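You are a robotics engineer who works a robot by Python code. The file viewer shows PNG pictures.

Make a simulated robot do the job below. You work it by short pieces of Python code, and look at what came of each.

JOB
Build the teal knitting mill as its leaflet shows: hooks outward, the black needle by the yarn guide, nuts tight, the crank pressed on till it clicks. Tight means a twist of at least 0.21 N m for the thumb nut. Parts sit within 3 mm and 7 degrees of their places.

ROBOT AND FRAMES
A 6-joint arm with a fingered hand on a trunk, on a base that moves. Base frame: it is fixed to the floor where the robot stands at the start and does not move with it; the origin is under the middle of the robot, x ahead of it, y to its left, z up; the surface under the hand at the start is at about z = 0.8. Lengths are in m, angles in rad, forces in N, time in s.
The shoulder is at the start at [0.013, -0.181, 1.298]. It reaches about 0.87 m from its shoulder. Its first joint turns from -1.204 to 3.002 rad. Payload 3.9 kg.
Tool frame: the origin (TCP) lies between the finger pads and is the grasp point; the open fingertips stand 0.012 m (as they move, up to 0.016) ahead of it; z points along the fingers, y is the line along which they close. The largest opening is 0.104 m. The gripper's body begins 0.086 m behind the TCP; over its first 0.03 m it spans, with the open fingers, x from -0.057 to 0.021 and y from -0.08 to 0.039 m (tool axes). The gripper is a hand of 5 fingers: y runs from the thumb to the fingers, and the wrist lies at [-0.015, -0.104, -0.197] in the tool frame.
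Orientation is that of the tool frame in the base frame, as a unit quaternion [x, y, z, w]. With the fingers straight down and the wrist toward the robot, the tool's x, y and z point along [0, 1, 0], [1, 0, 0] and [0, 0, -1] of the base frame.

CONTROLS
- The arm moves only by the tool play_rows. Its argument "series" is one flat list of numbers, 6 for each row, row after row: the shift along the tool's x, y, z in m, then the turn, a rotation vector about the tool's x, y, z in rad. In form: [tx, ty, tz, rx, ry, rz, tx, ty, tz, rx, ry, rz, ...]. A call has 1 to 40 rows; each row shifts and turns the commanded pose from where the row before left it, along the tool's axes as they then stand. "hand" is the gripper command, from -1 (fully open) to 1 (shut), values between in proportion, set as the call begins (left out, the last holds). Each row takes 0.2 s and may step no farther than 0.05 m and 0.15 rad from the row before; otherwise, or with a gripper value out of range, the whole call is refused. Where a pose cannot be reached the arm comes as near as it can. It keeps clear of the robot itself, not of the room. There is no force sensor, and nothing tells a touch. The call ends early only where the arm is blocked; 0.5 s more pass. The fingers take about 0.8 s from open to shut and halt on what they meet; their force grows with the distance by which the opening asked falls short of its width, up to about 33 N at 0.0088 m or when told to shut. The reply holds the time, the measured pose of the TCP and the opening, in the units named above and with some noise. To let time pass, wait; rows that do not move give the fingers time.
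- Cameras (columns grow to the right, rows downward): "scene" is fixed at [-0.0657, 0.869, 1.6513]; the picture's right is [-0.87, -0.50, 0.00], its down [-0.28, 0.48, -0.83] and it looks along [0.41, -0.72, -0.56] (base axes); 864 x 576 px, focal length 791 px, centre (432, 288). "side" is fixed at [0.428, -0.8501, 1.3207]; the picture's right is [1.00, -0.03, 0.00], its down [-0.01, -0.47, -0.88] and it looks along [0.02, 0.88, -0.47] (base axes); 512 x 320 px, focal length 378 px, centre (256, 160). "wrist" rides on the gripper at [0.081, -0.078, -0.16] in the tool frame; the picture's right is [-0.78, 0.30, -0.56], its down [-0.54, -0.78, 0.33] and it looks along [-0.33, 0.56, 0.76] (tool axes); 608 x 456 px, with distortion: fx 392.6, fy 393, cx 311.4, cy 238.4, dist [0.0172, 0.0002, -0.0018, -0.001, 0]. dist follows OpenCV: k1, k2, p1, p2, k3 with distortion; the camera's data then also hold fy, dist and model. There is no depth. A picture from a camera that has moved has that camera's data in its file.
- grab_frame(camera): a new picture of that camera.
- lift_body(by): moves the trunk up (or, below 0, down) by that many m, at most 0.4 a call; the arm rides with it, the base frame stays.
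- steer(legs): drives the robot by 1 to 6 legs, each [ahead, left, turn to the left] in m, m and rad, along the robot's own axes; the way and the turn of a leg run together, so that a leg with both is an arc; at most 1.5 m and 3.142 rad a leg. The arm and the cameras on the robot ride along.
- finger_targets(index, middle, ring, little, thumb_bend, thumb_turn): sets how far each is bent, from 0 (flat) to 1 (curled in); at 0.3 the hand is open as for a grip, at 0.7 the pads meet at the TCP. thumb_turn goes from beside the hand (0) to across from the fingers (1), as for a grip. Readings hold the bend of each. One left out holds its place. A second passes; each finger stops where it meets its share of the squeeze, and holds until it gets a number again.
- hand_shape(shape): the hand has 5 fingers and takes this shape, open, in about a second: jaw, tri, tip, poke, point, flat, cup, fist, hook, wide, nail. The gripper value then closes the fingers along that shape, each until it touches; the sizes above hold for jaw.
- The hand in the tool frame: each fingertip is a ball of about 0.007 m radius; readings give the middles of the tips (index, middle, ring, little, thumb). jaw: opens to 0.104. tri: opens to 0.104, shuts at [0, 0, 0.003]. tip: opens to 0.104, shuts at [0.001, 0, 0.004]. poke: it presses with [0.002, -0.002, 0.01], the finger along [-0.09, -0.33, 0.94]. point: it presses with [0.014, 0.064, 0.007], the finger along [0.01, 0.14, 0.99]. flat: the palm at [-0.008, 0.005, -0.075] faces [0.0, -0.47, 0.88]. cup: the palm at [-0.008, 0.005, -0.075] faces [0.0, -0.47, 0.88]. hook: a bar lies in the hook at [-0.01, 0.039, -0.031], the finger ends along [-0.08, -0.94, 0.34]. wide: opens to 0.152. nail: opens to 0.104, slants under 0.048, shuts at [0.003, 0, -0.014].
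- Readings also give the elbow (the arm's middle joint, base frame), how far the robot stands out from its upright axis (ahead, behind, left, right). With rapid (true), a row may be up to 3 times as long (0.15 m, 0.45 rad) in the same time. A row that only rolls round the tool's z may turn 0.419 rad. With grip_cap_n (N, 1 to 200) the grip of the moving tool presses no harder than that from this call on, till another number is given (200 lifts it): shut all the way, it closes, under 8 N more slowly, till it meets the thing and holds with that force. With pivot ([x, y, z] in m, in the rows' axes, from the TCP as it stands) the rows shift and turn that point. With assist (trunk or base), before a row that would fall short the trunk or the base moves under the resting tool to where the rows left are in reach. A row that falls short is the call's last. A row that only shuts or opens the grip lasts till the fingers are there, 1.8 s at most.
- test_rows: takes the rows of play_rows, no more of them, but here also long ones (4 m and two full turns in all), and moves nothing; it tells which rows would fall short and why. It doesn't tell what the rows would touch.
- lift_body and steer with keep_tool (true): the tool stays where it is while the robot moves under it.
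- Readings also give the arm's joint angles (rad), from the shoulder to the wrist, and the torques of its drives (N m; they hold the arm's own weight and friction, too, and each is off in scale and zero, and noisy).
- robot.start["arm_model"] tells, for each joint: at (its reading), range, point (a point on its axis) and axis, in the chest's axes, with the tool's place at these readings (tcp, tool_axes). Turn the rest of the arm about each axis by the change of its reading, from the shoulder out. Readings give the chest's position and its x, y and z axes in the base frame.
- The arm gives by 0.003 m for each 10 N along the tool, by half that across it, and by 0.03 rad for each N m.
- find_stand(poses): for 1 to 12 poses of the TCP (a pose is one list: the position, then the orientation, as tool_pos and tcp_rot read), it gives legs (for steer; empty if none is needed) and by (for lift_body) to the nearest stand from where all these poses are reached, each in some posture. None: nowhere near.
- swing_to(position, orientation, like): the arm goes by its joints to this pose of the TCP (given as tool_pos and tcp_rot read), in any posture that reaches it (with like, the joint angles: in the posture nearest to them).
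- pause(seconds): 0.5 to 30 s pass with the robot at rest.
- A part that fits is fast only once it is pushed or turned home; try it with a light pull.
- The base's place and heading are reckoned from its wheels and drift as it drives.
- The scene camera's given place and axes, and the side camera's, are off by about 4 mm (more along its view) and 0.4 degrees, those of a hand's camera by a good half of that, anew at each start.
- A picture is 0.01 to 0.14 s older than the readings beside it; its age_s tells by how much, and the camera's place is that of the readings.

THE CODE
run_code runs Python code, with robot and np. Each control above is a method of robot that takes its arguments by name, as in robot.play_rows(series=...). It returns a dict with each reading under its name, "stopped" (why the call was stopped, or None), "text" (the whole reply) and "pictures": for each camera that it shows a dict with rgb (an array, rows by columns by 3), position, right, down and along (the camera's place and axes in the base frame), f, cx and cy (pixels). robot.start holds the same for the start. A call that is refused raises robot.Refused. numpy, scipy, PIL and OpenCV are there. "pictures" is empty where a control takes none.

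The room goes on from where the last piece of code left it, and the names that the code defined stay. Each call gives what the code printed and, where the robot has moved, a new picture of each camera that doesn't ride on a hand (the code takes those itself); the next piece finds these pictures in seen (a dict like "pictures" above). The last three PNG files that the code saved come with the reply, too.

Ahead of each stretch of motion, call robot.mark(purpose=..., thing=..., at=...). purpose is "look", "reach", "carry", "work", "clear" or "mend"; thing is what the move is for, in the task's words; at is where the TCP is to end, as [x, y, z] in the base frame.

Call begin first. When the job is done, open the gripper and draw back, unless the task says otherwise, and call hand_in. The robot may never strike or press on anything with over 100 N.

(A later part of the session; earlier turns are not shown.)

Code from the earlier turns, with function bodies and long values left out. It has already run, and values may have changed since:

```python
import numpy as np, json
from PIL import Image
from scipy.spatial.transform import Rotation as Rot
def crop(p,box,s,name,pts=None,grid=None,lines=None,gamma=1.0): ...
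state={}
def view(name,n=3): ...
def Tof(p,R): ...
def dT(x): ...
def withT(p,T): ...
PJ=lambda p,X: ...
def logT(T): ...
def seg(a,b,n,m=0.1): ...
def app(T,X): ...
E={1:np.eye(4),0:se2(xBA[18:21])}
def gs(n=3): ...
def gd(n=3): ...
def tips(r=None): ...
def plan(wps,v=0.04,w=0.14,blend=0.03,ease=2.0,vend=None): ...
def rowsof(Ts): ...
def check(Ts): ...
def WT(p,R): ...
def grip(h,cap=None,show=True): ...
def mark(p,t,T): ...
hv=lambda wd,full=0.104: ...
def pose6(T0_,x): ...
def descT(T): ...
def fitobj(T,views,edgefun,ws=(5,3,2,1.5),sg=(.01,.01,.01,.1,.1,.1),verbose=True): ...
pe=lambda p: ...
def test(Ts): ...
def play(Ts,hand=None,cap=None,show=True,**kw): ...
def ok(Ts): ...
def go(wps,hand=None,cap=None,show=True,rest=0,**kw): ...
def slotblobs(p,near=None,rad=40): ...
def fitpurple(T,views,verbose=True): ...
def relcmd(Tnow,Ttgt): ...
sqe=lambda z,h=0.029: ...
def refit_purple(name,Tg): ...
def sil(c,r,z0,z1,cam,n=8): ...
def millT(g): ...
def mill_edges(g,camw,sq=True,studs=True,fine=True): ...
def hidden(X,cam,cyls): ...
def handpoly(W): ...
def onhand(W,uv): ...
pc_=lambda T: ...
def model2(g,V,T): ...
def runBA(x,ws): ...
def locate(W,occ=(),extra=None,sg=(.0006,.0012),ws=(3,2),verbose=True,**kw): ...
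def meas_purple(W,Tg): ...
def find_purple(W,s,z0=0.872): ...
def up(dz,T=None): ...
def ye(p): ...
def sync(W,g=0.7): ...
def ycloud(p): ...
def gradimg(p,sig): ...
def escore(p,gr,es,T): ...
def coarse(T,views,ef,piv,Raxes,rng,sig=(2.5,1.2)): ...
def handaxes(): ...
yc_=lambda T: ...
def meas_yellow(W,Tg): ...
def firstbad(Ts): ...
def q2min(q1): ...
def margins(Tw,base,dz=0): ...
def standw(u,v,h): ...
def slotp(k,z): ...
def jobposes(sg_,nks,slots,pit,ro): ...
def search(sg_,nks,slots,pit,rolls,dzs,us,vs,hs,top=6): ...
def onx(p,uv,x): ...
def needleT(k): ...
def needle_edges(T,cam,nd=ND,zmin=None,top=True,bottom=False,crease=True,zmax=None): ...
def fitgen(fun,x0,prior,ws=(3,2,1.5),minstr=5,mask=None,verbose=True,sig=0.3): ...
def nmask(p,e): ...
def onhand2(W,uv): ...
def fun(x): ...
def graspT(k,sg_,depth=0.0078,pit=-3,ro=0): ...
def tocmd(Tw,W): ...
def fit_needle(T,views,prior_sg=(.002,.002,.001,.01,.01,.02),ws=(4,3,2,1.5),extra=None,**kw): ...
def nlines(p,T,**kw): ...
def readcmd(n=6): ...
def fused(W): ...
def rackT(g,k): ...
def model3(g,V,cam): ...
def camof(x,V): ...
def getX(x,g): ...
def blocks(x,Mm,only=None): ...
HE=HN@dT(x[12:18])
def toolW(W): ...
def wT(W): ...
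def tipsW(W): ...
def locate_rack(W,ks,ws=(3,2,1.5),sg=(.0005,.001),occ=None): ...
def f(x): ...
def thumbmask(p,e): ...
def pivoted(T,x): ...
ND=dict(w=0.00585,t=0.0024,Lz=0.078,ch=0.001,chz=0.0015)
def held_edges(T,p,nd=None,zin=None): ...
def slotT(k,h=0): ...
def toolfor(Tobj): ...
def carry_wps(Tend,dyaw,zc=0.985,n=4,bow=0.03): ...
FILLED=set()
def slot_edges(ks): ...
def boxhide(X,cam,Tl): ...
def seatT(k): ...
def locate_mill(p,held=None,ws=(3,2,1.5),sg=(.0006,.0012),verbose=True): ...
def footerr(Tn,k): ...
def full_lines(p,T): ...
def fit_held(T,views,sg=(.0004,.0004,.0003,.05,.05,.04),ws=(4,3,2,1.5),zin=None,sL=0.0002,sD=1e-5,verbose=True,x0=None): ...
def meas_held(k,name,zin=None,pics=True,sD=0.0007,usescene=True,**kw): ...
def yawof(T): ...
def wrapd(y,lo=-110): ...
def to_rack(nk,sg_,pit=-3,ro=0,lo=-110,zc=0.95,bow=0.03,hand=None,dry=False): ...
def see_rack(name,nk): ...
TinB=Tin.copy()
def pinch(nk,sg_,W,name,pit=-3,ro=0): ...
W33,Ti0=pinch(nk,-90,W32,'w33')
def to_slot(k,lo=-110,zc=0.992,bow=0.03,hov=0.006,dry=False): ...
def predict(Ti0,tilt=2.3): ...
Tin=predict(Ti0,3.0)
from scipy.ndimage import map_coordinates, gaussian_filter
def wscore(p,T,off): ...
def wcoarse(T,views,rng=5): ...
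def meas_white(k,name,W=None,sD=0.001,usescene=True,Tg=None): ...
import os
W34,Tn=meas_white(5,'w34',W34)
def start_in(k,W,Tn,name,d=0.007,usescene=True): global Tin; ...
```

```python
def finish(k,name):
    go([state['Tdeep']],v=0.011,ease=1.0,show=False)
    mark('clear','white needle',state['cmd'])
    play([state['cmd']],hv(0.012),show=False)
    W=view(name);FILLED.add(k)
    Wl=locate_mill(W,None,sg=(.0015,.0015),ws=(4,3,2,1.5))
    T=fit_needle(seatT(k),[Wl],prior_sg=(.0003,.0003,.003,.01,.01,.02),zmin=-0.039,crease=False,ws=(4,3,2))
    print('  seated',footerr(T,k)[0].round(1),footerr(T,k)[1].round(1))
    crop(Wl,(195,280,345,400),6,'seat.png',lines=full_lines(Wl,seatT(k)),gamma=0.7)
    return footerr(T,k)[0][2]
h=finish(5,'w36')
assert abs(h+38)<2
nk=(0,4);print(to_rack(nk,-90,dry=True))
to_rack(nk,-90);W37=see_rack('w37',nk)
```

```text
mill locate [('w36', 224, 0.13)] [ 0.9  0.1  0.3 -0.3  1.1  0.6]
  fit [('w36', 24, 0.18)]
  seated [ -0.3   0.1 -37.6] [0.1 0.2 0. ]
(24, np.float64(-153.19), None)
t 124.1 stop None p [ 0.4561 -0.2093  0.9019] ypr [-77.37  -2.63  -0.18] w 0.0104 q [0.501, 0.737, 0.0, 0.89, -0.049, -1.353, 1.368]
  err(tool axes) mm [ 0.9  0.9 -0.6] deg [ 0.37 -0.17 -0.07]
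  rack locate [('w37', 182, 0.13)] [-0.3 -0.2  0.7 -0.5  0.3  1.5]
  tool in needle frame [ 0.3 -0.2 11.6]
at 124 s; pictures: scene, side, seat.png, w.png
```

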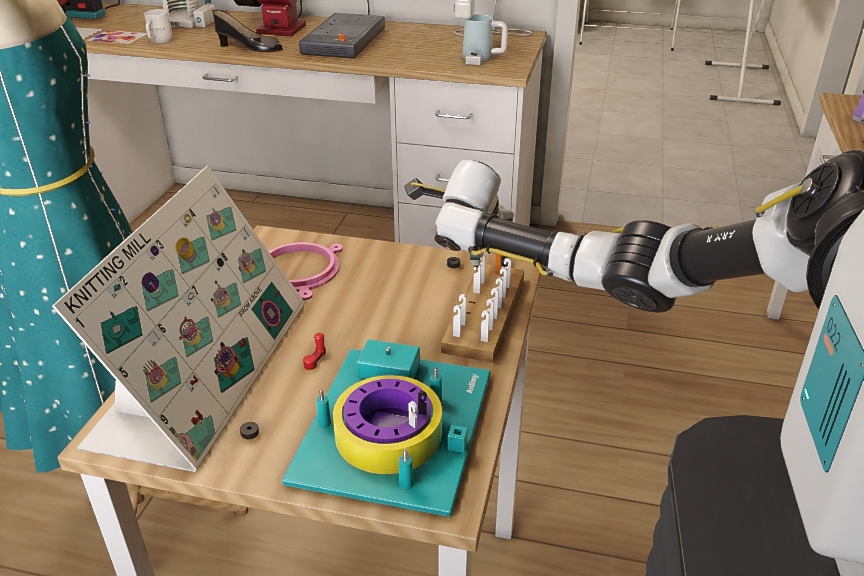

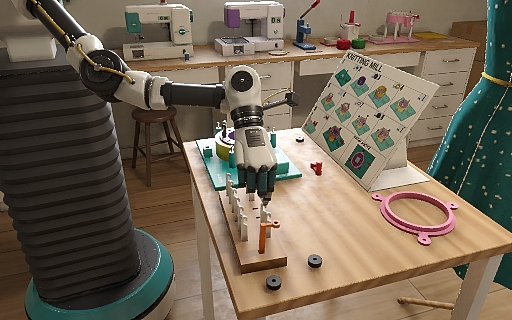

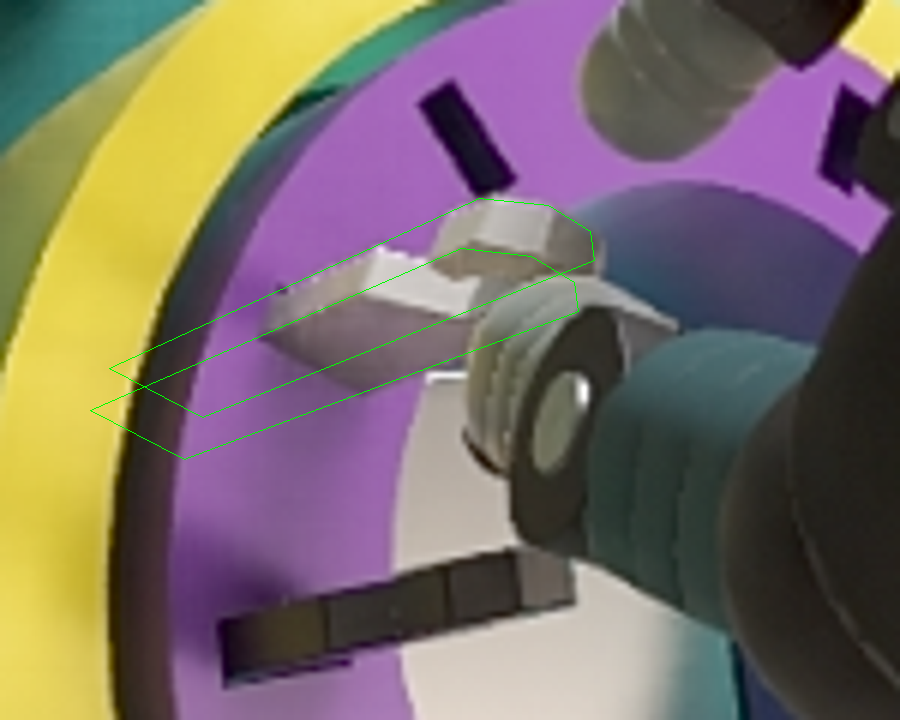

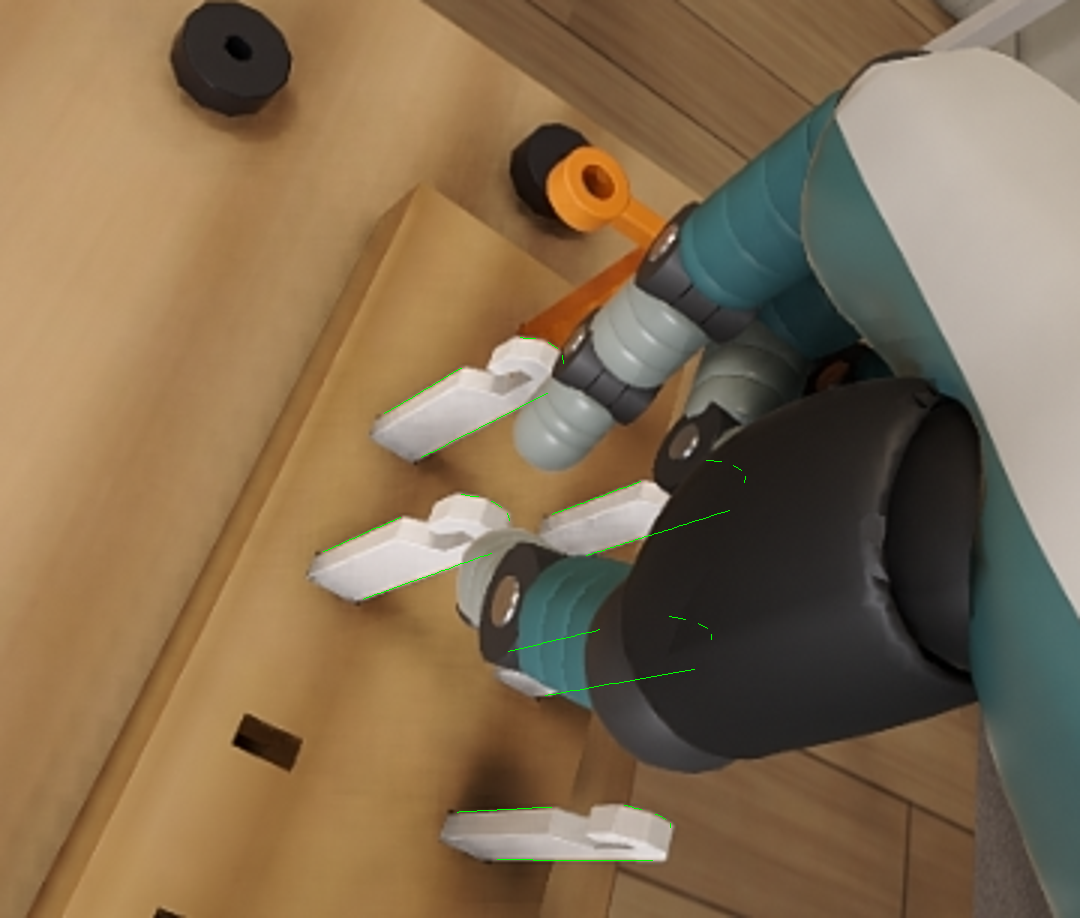

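```python
DREL=np.linalg.inv(Ti0)@Tin   # change of the needle in the hand on leaving the rack
print((logT(DREL)*[1000,1000,1000,57.3,57.3,57.3]).round(2))
TinW=Tin.copy()
def to_slot(k,lo=-110,zc=0.992,bow=0.03,hov=0.0055,dry=False):
    Te=toolfor(Tof(-state['DEL'],np.eye(3))@slotT(k,hov))
    dy=wrapd(yawof(Te),lo)-wrapd(yawof(state['cmd']),lo)
    a=up(0.022);b=up(0);b[2,3]=zc-0.012
    wps=[a,b]+carry_wps(Te,dy,zc=zc,n=4,bow=bow);c=up(0.015,Te);wps+=[c,Te]
    kw=dict(v=[0.011,0.035]+[0.04]*4+[0.025,0.01],w=0.145)
    if dry: Ts=plan(wps,**kw);return len(Ts),dy,ok(Ts)
    mark('carry','white needle',up(-0.0315,Te))
    return go(wps,rest=1,**kw)
def pred(Ti):
    T=Ti.copy();T[:3,:3]=TinW[:3,:3];T[:3,3]=0.5*(TinW[:3,3]+(Ti@DREL)[:3,3]);return T
W38,Ti0=pinch(nk,-90,W37,'w38');Tin=pred(Ti0);os.rename('w.png','g.png')
print(to_slot(4,dry=True));to_slot(4)
W39,Tn=meas_white(4,'w39')
```

```text
[ 0.81 -0.36  0.13  2.3  -0.99 -1.09]
t 126.1 stop None p [ 0.4551 -0.2088  0.8819] ypr [-77.38  -3.02   0.24] w 0.002 q [0.499, 0.714, 0.0, 0.841, -0.072, -1.293, 1.395]
  err(tool axes) mm [0.4 0.4 0. ] deg [ 0.35  0.04 -0.05]
  bend [0.7, 0.95, 0.97, 0.98, 0.69, 1.0] tips [[0.0012, 0.0073, 0.0034], [-0.009, -0.0042, -0.0505], [-0.025, -0.0074, -0.058], [-0.0368, -0.0085, -0.0644], [-0.0005, -0.0088, 0.0034]]
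  rack locate [('w38', 100, 0.1)] [ 0.1 -0.7  0.7  0.  -0.1  1. ]
  fit [('w38', 28, 0.11)]
  needle moved [-0.69  0.27 -0.   -0.68 -0.07  0.82]  in hand vs black [-1.15 -0.2  -1.33 -3.06  0.18 -0.42]
(24, np.float64(123.24), None)
t 131.6 stop None p [0.3727 0.2069 0.9469] ypr [45.97 -4.77 -1.41] w 0.0 q [0.126, 0.518, 0.0, 2.039, 0.702, -1.363, -0.173]
  err(tool axes) mm [ 0.2 -0.2 -1. ] deg [-0.13 -0.04 -0.14]
  mill locate [('w39', 165, 0.15)] [ 1.2 -1.3 -0.2  0.1  0.1  0.7]
  coarse [ 1.32  0.6  -3.6   1.34] [-0.05 -0.39  0.18  0.11  0.6 ]
  coarse foot [-2.39 -3.53  6.48] [-2.9  1.9  0.1]
  foot (radial,tang,height) [-2.28 -2.45  6.08] [-1.5  1.5  1.9] [('w39', 89, 0.07), ('scene', 60, 0.15)] x [ 3.500e-01  1.100e-01  9.000e-02 -1.349e+01  2.145e+01  3.052e+01
  2.000e-02 -1.000e-02 -5.200e-01  2.800e-01] 
  vs prior [-0.4  -0.02 -0.14 -1.36  1.49  1.76]
at 132 s; pictures: scene, side, g.png, w.png
```

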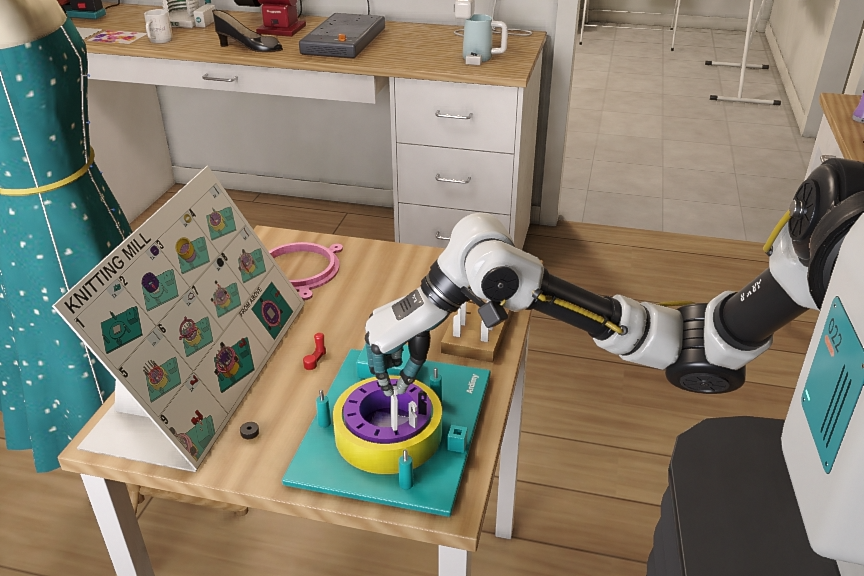

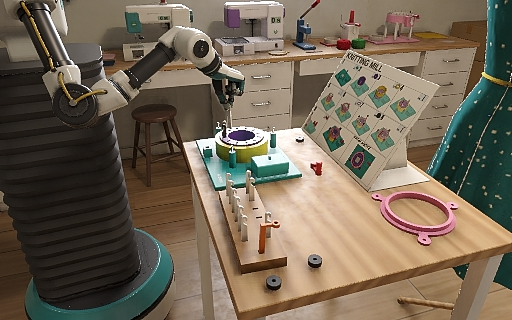

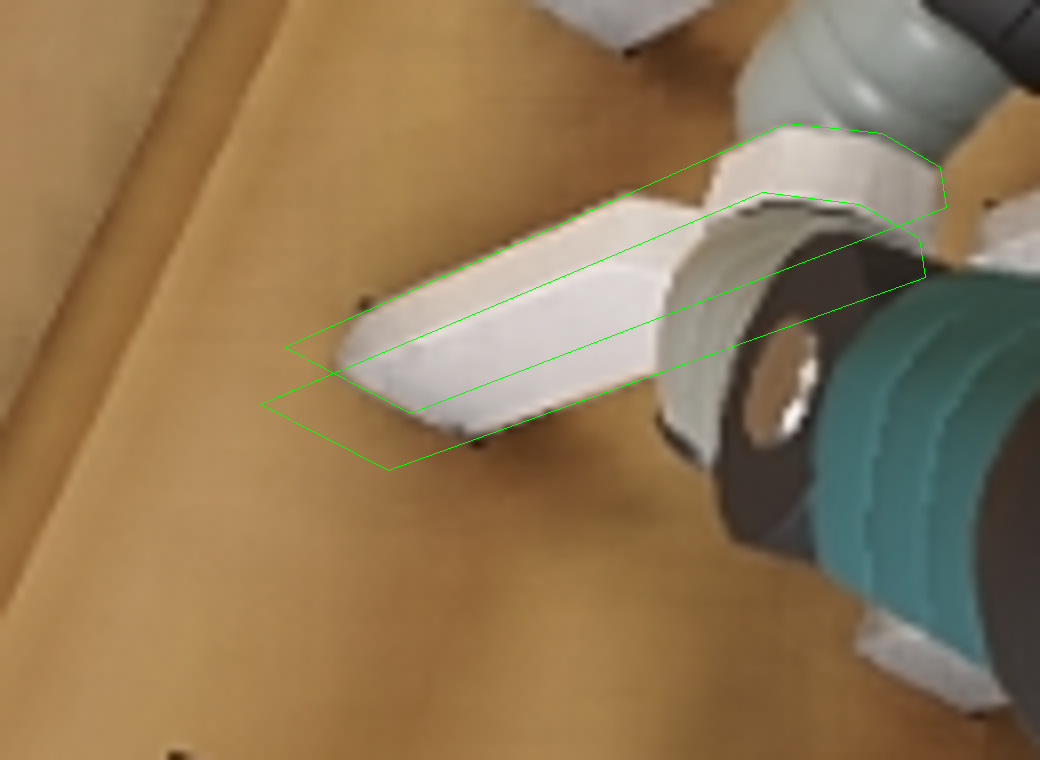

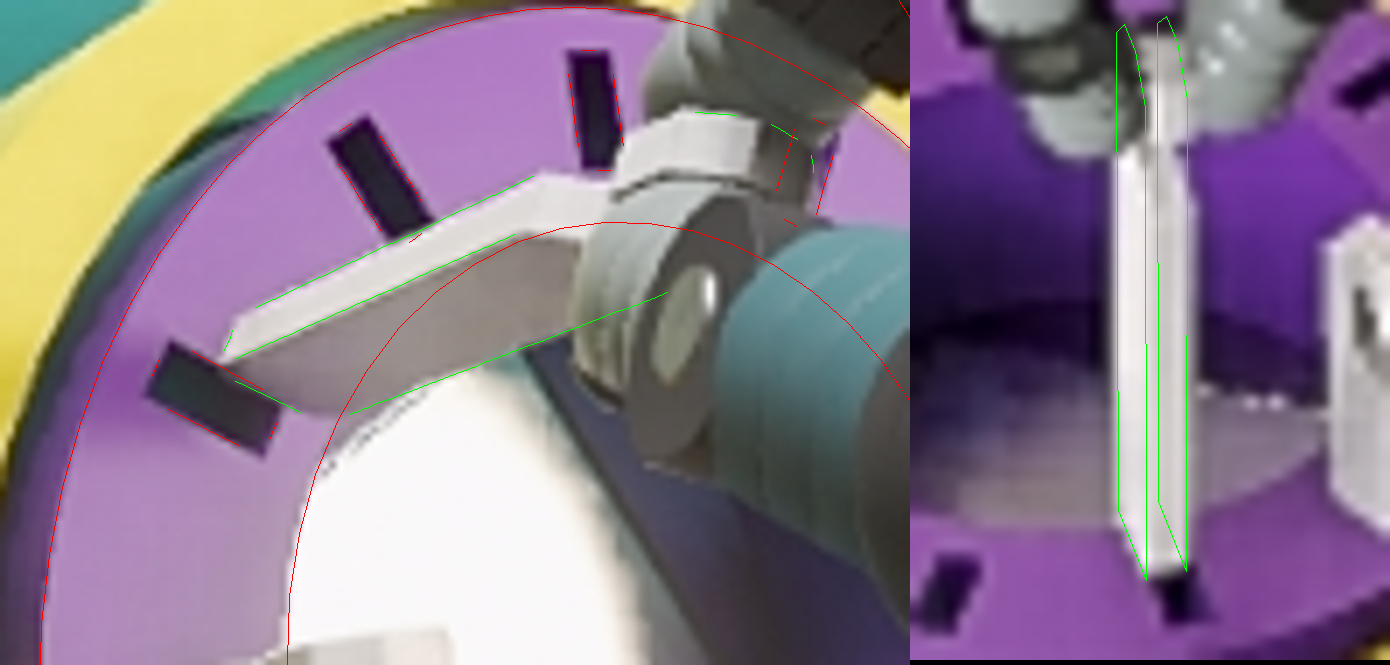

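```python
W40=start_in(4,W39,Tn,'w40')
def slid(W,k):
    Wl=withT(W,W['Tt']@HE);Tr=W['Tt']@Tin
    T=fit_held(Tr,[Wl],sg=(.0004,.0004,.004,.03,.03,.03),ws=(5,3,2,1.5),zin=-0.066,verbose=False)
    e=footerr(T,k);print('  in slot',e[0].round(2),e[1].round(1),'moved in hand',(logT(np.linalg.inv(Tr)@T)*[1000,1000,1000,57.3,57.3,57.3]).round(1),state['fitstat']);return e
slid(W40,4);slid.__name__
```

```text
tool - cmd (world mm) [-2.7 -0.2  1.1]
  mill locate [('w40', 160, 0.17)] [ 0.7 -0.6  0.6  0.1 -0.2  0.3]
  rigid [ 0.4  -1.33 -7.43] [-0.3 -0.3  0. ]
  in slot [-0.29 -0.85 -6.84] [0.2 0.3 0.5] moved in hand [ 0.1 -0.1  0.6  0.4  0.6  0.5] [('w40', 67, 0.06)]
at 133 s; pictures: scene, side, w.png
```

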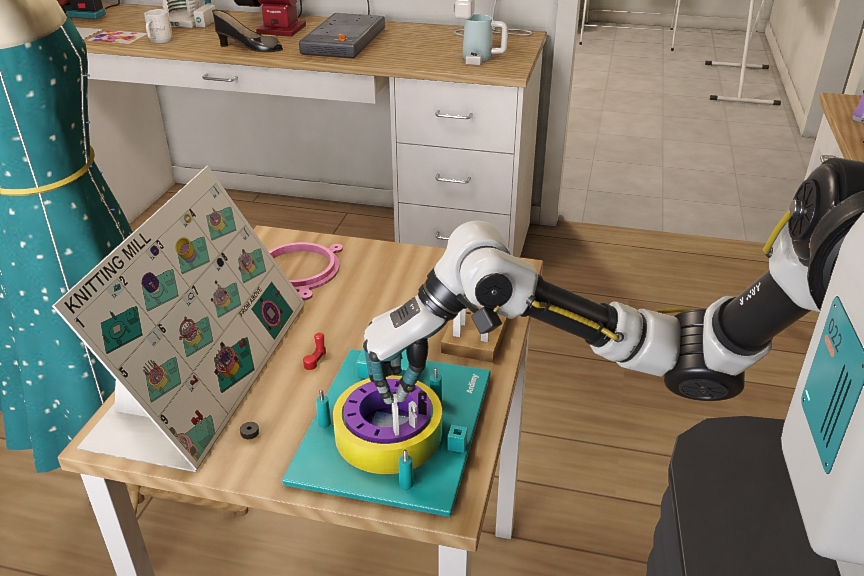

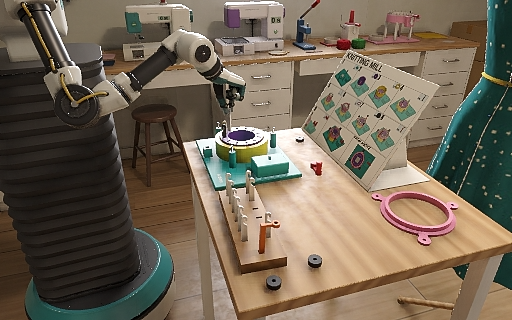

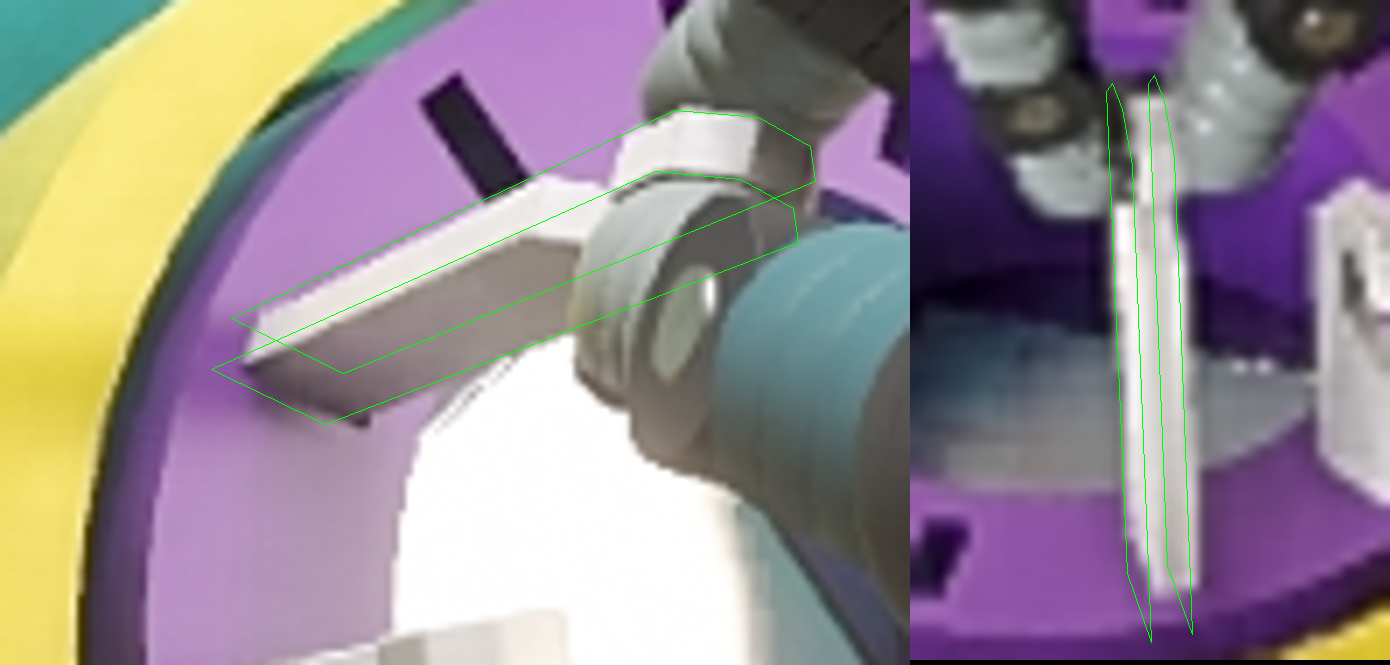

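```python
def redeep(W,k):
    Tr=W['Tt']@Tin;T=relcmd(Tr,slotT(k,-0.026));T[:3,:3]=state['cmd'][:3,:3]
    p=relcmd(Tr,slotT(k,-0.026))[:3,3];T[:3,3]=0.5*(p+state['Tdeep'][:3,3]);state['Tdeep']=T
redeep(W40,4);TINS=[TinB,TinW,Tin.copy()]
h=finish(4,'w41')
assert abs(h+38)<2
nk=(0,5);print(to_rack(nk,-90,dry=True))
to_rack(nk,-90);W42=see_rack('w42',nk)
```

```text
mill locate [('w41', 147, 0.12)] [ 1.1 -1.5  0.4  0.2 -0.1  0.5]
  fit [('w41', 22, 0.08)]
  seated [ -0.1  -0.1 -37. ] [-0.1  0.   0.1]
(20, np.float64(-121.25999999999999), None)
t 140.8 stop None p [ 0.4608 -0.242   0.8999] ypr [-7.748e+01 -2.640e+00 -6.000e-02] w 0.0129 q [0.614, 0.752, 0.0, 0.679, -0.072, -1.216, 1.312]
  err(tool axes) mm [-1.6 -0.3  1.4] deg [ 0.36 -0.06  0.05]
  rack locate [('w42', 115, 0.1)] [0.4 0.1 0.  0.1 0.2 0.6]
  tool in needle frame [-0.6  0.1 10.3]
at 141 s; pictures: scene, side, seat.png, w.png
```

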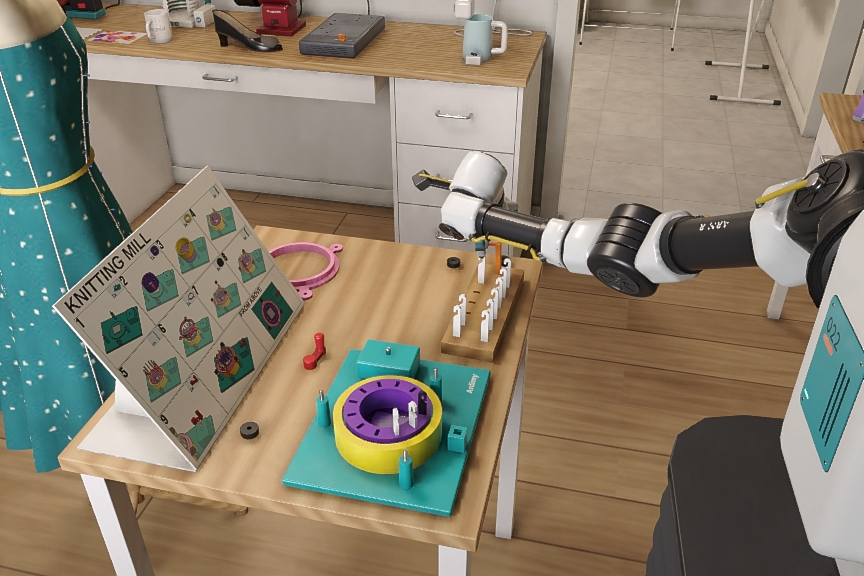

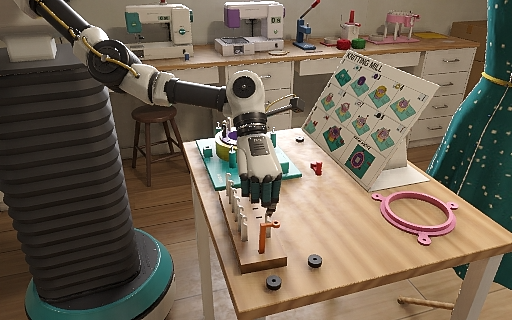

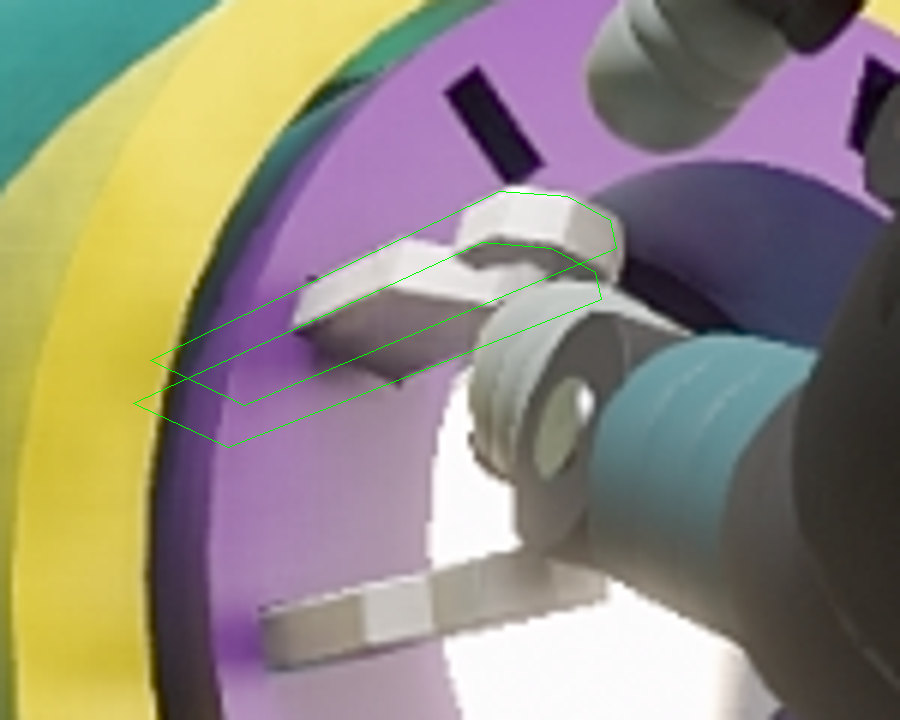

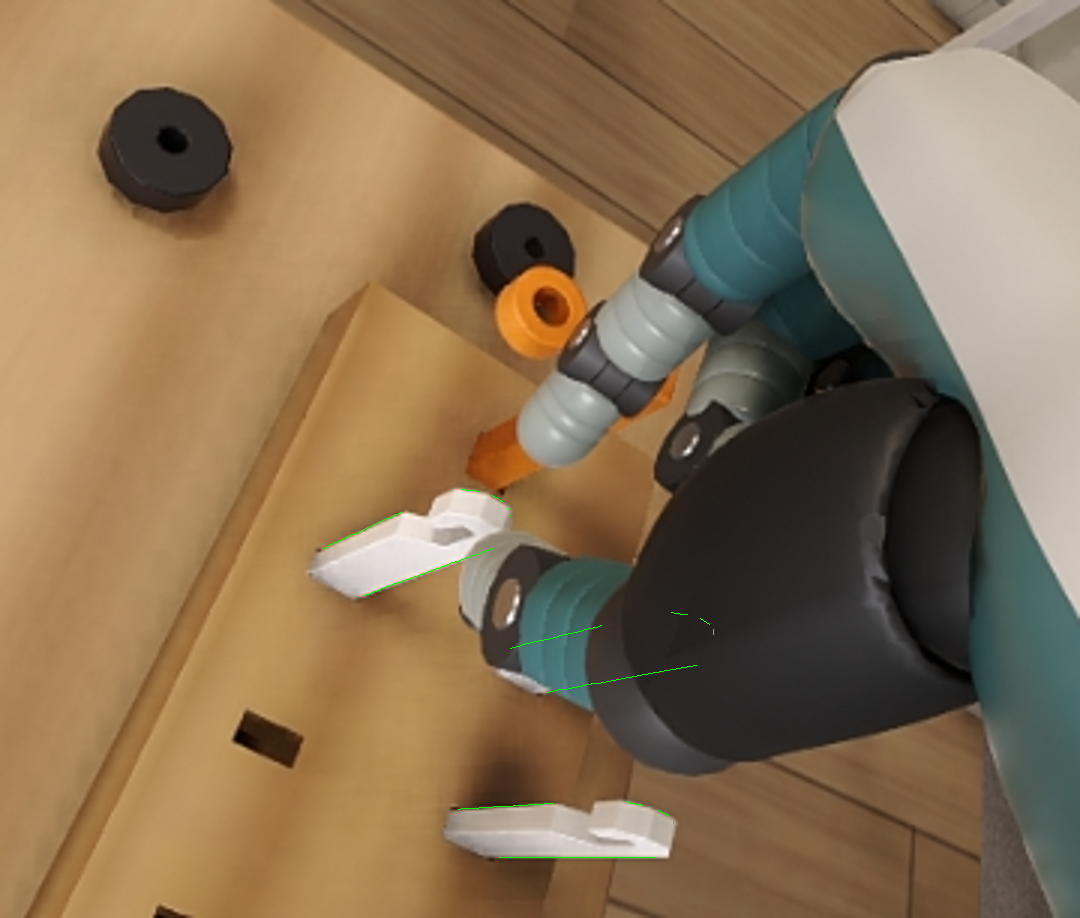

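```python
def meanT(Ts): return Tof(np.mean([T[:3,3] for T in Ts],0),Rot.from_matrix([T[:3,:3] for T in Ts]).mean().as_matrix())
def pred(Ti):
    Tm=meanT(TINS[1:]);T=Tm.copy();T[:3,3]=0.5*(Tm[:3,3]+Ti[:3,3]);return T
print([ (logT(np.linalg.inv(TinB)@T)*[1000,1000,1000,57.3,57.3,57.3]).round(1) for T in TINS])
W43,Ti0=pinch(nk,-90,W42,'w43');Tin=pred(Ti0);os.rename('w.png','g.png')
print(to_slot(3,dry=True));to_slot(3)
W44,Tn=meas_white(3,'w44')
```

```text
[array([0., 0., 0., 0., 0., 0.]), array([ 0.2,  0.7, -2. , -0.7, -1.4, -1. ]), array([-0.5,  0. , -1.7, -2.1,  0.1,  0.8])]
t 143.0 stop None p [ 0.4631 -0.2429  0.8815] ypr [-77.49  -3.02   0.24] w 0.0006 q [0.646, 0.726, 0.0, 0.583, -0.117, -1.145, 1.333]
  err(tool axes) mm [-0.1  1.   1.7] deg [0.38 0.24 0.11]
  bend [0.68, 0.96, 0.98, 0.99, 0.7, 1.0] tips [[0.0009, 0.0089, 0.0044], [-0.0075, -0.0028, -0.0524], [-0.0254, -0.0078, -0.0593], [-0.0364, -0.0085, -0.0658], [0.0004, -0.0071, 0.0032]]
  rack locate [('w43', 62, 0.12)] [ 0.7 -1.5 -1.   0.1 -0.   0.8]
  fit [('w43', 30, 0.21)]
  needle moved [ 0.86 -0.92 -0.    0.03  0.41  0.28]  in hand vs black [-0.86 -1.51 -3.32 -2.31  0.6  -0.89]
(21, np.float64(92.25999999999999), None)
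t 148.3 stop None p [0.3948 0.2211 0.9467] ypr [14.64 -3.74 -0.15] w 0.0 q [0.222, 0.18, 0.0, 1.967, 0.084, -1.468, 0.155]
  err(tool axes) mm [ 0.5  0.1 -0.4] deg [0.22 0.45 0.24]
  mill locate [('w44', 155, 0.19)] [ 0.2 -2.   0.   0.  -0.3  0.9]
  coarse [ 1.38 -0.1  -2.2   1.36] [ 0.   -0.27  0.18  0.44  0.58]
  coarse foot [-0.21 -2.35  5.23] [-1.6 -0.1 -0.3]
  foot (radial,tang,height) [-0.83 -1.74  5.35] [-0.6  1.   1.1] [('w44', 85, 0.07), ('scene', 38, 0.22)] x [ 4.900e-01  8.100e-01  3.000e-02 -2.382e+01  1.231e+01  2.329e+01
 -1.000e-02  8.000e-02  1.200e-01 -3.900e-01] 
  vs prior [ 0.67 -0.44  0.31 -0.79  1.46  1.35]
at 148 s; pictures: scene, side, g.png, w.png
```

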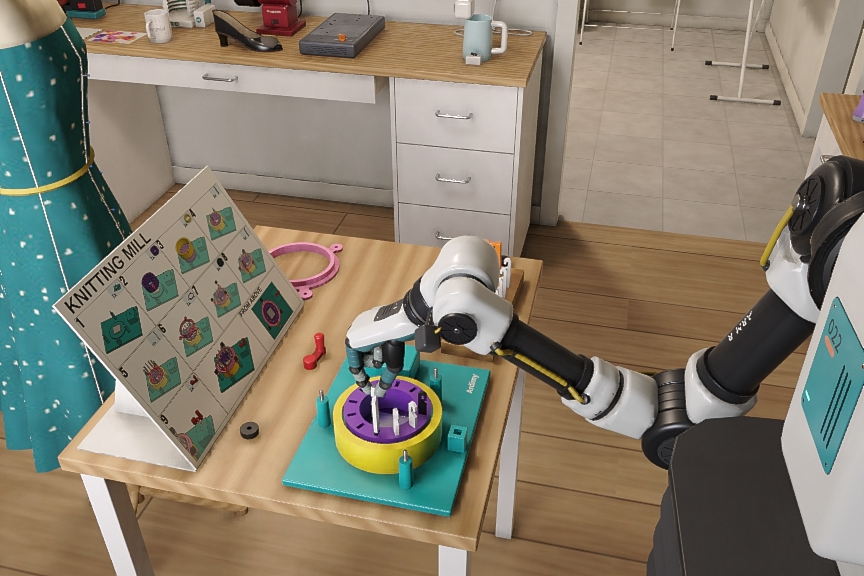

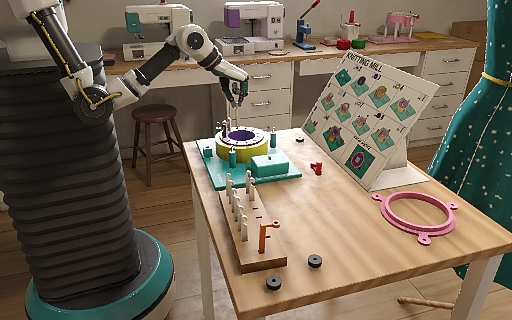

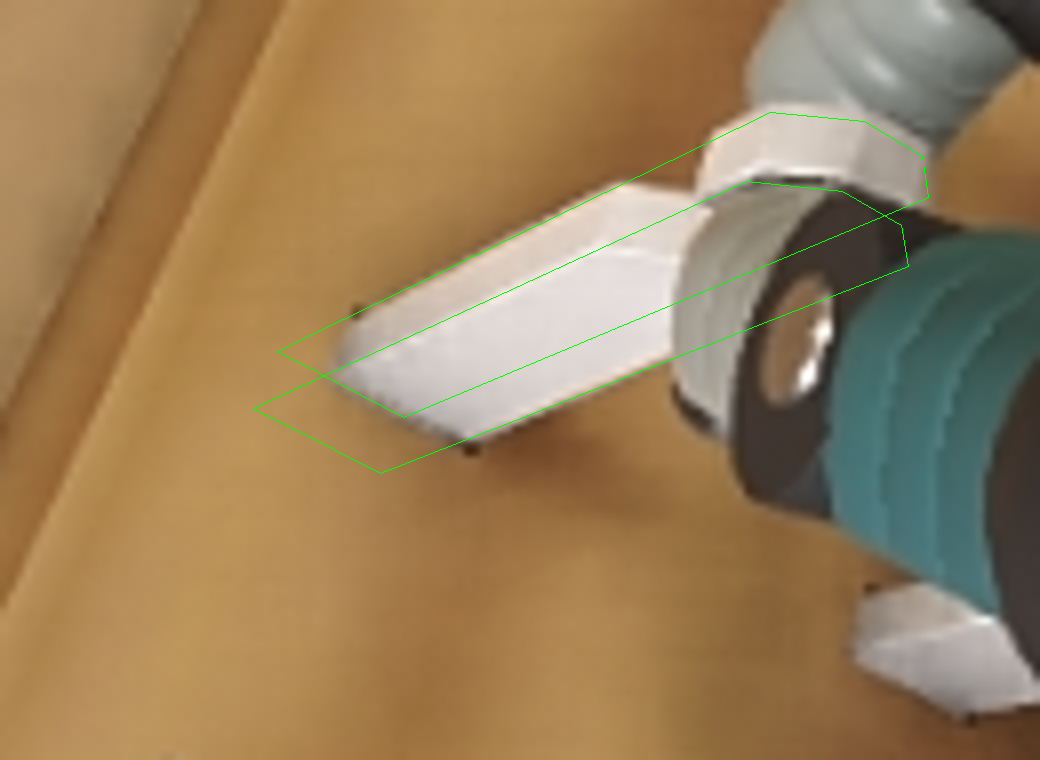

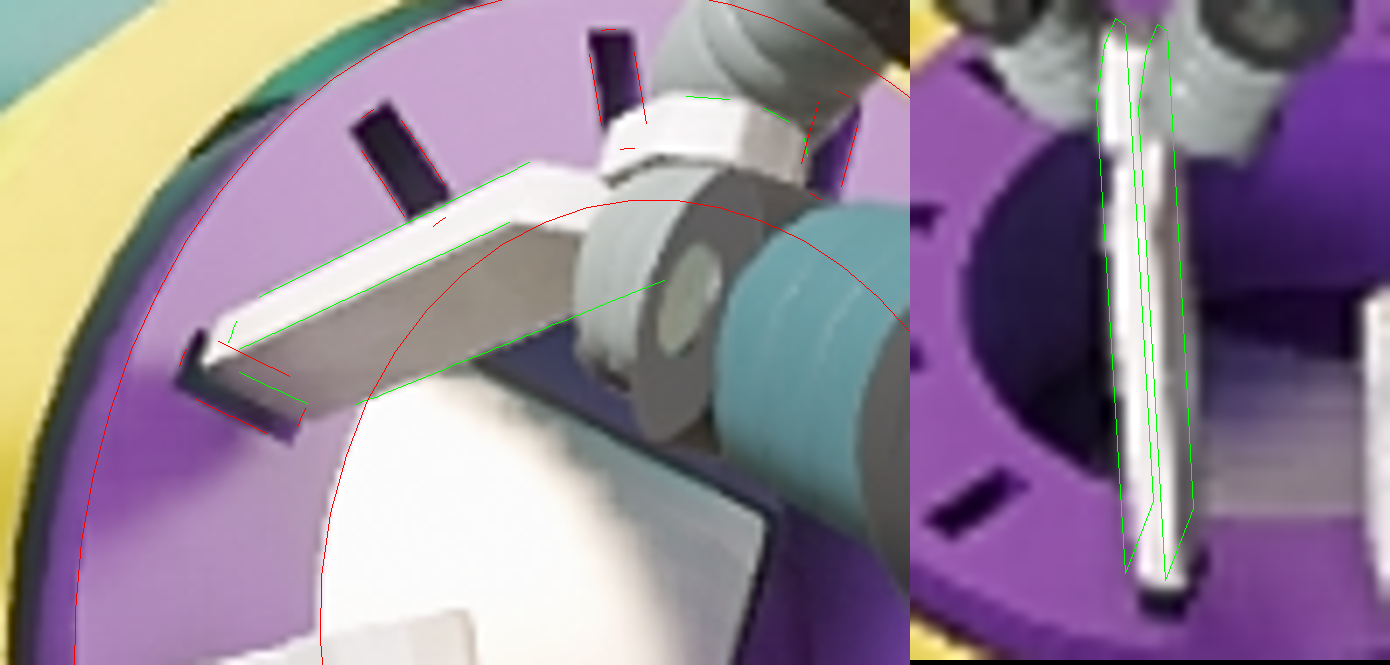

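```python
def whiteF(p):
    a=gaussian_filter(p['rgb'].astype(float),(0.4,0.4,0));R_,G_,B_=a[...,0],a[...,1],a[...,2]
    ch=(G_-0.5*(R_+B_))/(a.mean(2)+20)
    return 100*np.clip((ch+0.21)/0.12,0,1)*np.clip((G_-45)/55,0,1)
def wscore(p,T,off):
    es,wt=needle_edges(T,p['position'],zmin=-0.0755,top=False,bottom=False,crease=False,zmax=-0.045)
    c=app(np.linalg.inv(T),p['position']);w,t=ND['w'],ND['t'];sx=np.sign(c[0]);sy=np.sign(c[1])
    es=es+[seg((-w+.001,sy*t,-0.078),(w-.001,sy*t,-0.078),14,0.1),seg((sx*w,-t,-0.0765),(sx*w,t,-0.0765),8,0.15)]
    cen=PJ(p,app(T,[0,0,-0.06]))[0];A=[];B=[]
    for e in es:
        u=PJ(p,app(T,e));d=u[-1]-u[0];n=np.array([d[1],-d[0]])/np.linalg.norm(d);n*=np.sign(n@(u.mean(0)-cen));A.append(u-off*n);B.append(u+off*n)
    A=np.concatenate(A);B=np.concatenate(B)
    if 'Fs' not in p:p['Fs']=whiteF(p)
    g=lambda u:map_coordinates(p['Fs'],[u[:,1],u[:,0]],order=1,mode='nearest')
    return ((g(A)-g(B))/100).mean()*(1 if p['name'][0]=='w' else 0.5)
W44,Tn=meas_white(3,'w44',W44)
ims=[crop(np.repeat(whiteF(W_)[...,None]*2.5,3,2).astype(np.uint8),(195,290,325,385),4,'f.png') for W_ in (W34,W39,W44)]
im=Image.new('RGB',(520*3,380));[im.paste(a,(520*i,0)) for i,a in enumerate(ims)];im.save('f.png')
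```

```text
mill locate [('w44', 150, 0.19)] [ 0.2 -2.   0.   0.  -0.2  0.7]
  coarse [ 0.95  0.6  -0.1   0.89] [ 0.16  0.08 -0.05 -0.31  0.47]
  coarse foot [ 1.06 -0.32  4.96] [ 0.2 -0.9 -0.3]
  foot (radial,tang,height) [1.   0.26 5.69] [ 0.8 -0.3  0.8] [('w44', 98, 0.12), ('scene', 53, 0.15)] x [ 3.200e-01  4.900e-01  1.100e-01 -1.294e+01  6.370e+00  1.869e+01
 -2.000e-02  1.000e-02  7.700e-01  1.500e-01] 
  vs prior [ 0.76 -0.37  0.67  0.61  0.17  1.06]
at 148 s; pictures: w.png, f.png
```

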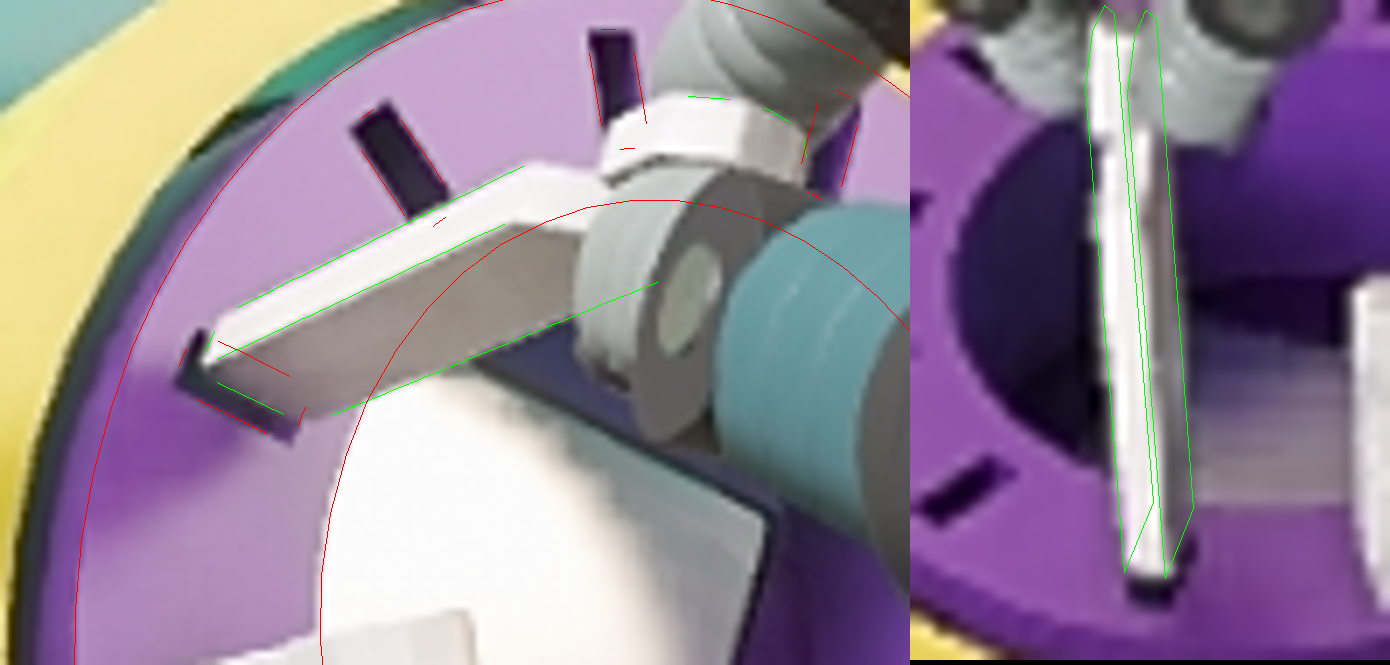

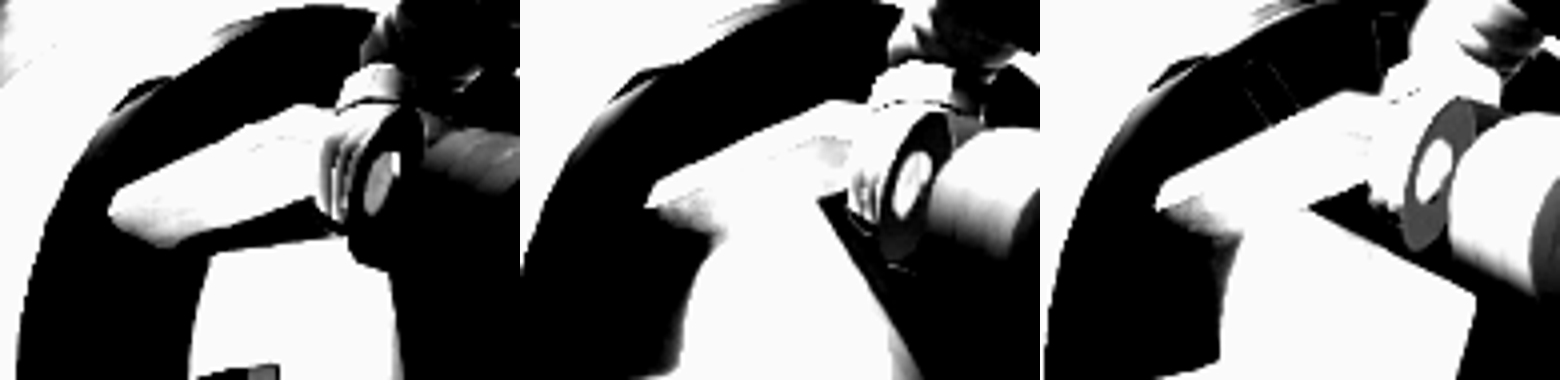

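```python
def insert(k,W,Tn,n):
    W2=start_in(k,W,Tn,'w%d'%n);os.rename('w.png','in.png');e=slid(W2,k)
    assert e[0][2]<-5 and np.abs(e[0][:2]).max()<1.5,'not in'
    redeep(W2,k);TINS.append(Tin.copy())
    h=finish(k,'w%d'%(n+1));assert abs(h+38)<2,'not seated'
insert(3,W44,Tn,45)
nk=(1,5);print(to_rack(nk,-90,dry=True))
to_rack(nk,-90);W47=see_rack('w47',nk)
```

```text
tool - cmd (world mm) [-2.2 -0.2  0.6]
  mill locate [('w45', 151, 0.18)] [ 0.3 -1.1  0.3  0.3 -0.5  0.5]
  rigid [-0.51  0.4  -7.1 ] [-0.1  0.1  0.3]
  in slot [-0.72 -0.72 -7.25] [-0.9  0.4  0.9] moved in hand [ 0.1  0.  -0.2 -0.8  0.3  0.6] [('w45', 71, 0.12)]
  mill locate [('w46', 151, 0.14)] [-0.4 -0.6 -0.8  0.5 -1.   0.7]
  fit [('w46', 22, 0.13)]
  seated [ -0.2   0.  -36.7] [-0.   0.1 -0. ]
(17, np.float64(-91.56), None)
t 155.8 stop None p [ 0.4145 -0.2523  0.9004] ypr [-77.12  -2.85  -0.32] w 0.0117 q [0.267, 0.88, 0.0, 1.052, 0.15, -1.346, 1.428]
  err(tool axes) mm [-0.9 -0.3  0.9] deg [ 0.15 -0.31 -0.32]
  rack locate [('w47', 111, 0.15)] [0.  0.3 0.  0.2 0.2 1.5]
  tool in needle frame [ 0.1  0.2 11. ]
at 156 s; pictures: scene, side, in.png, seat.png, w.png
```

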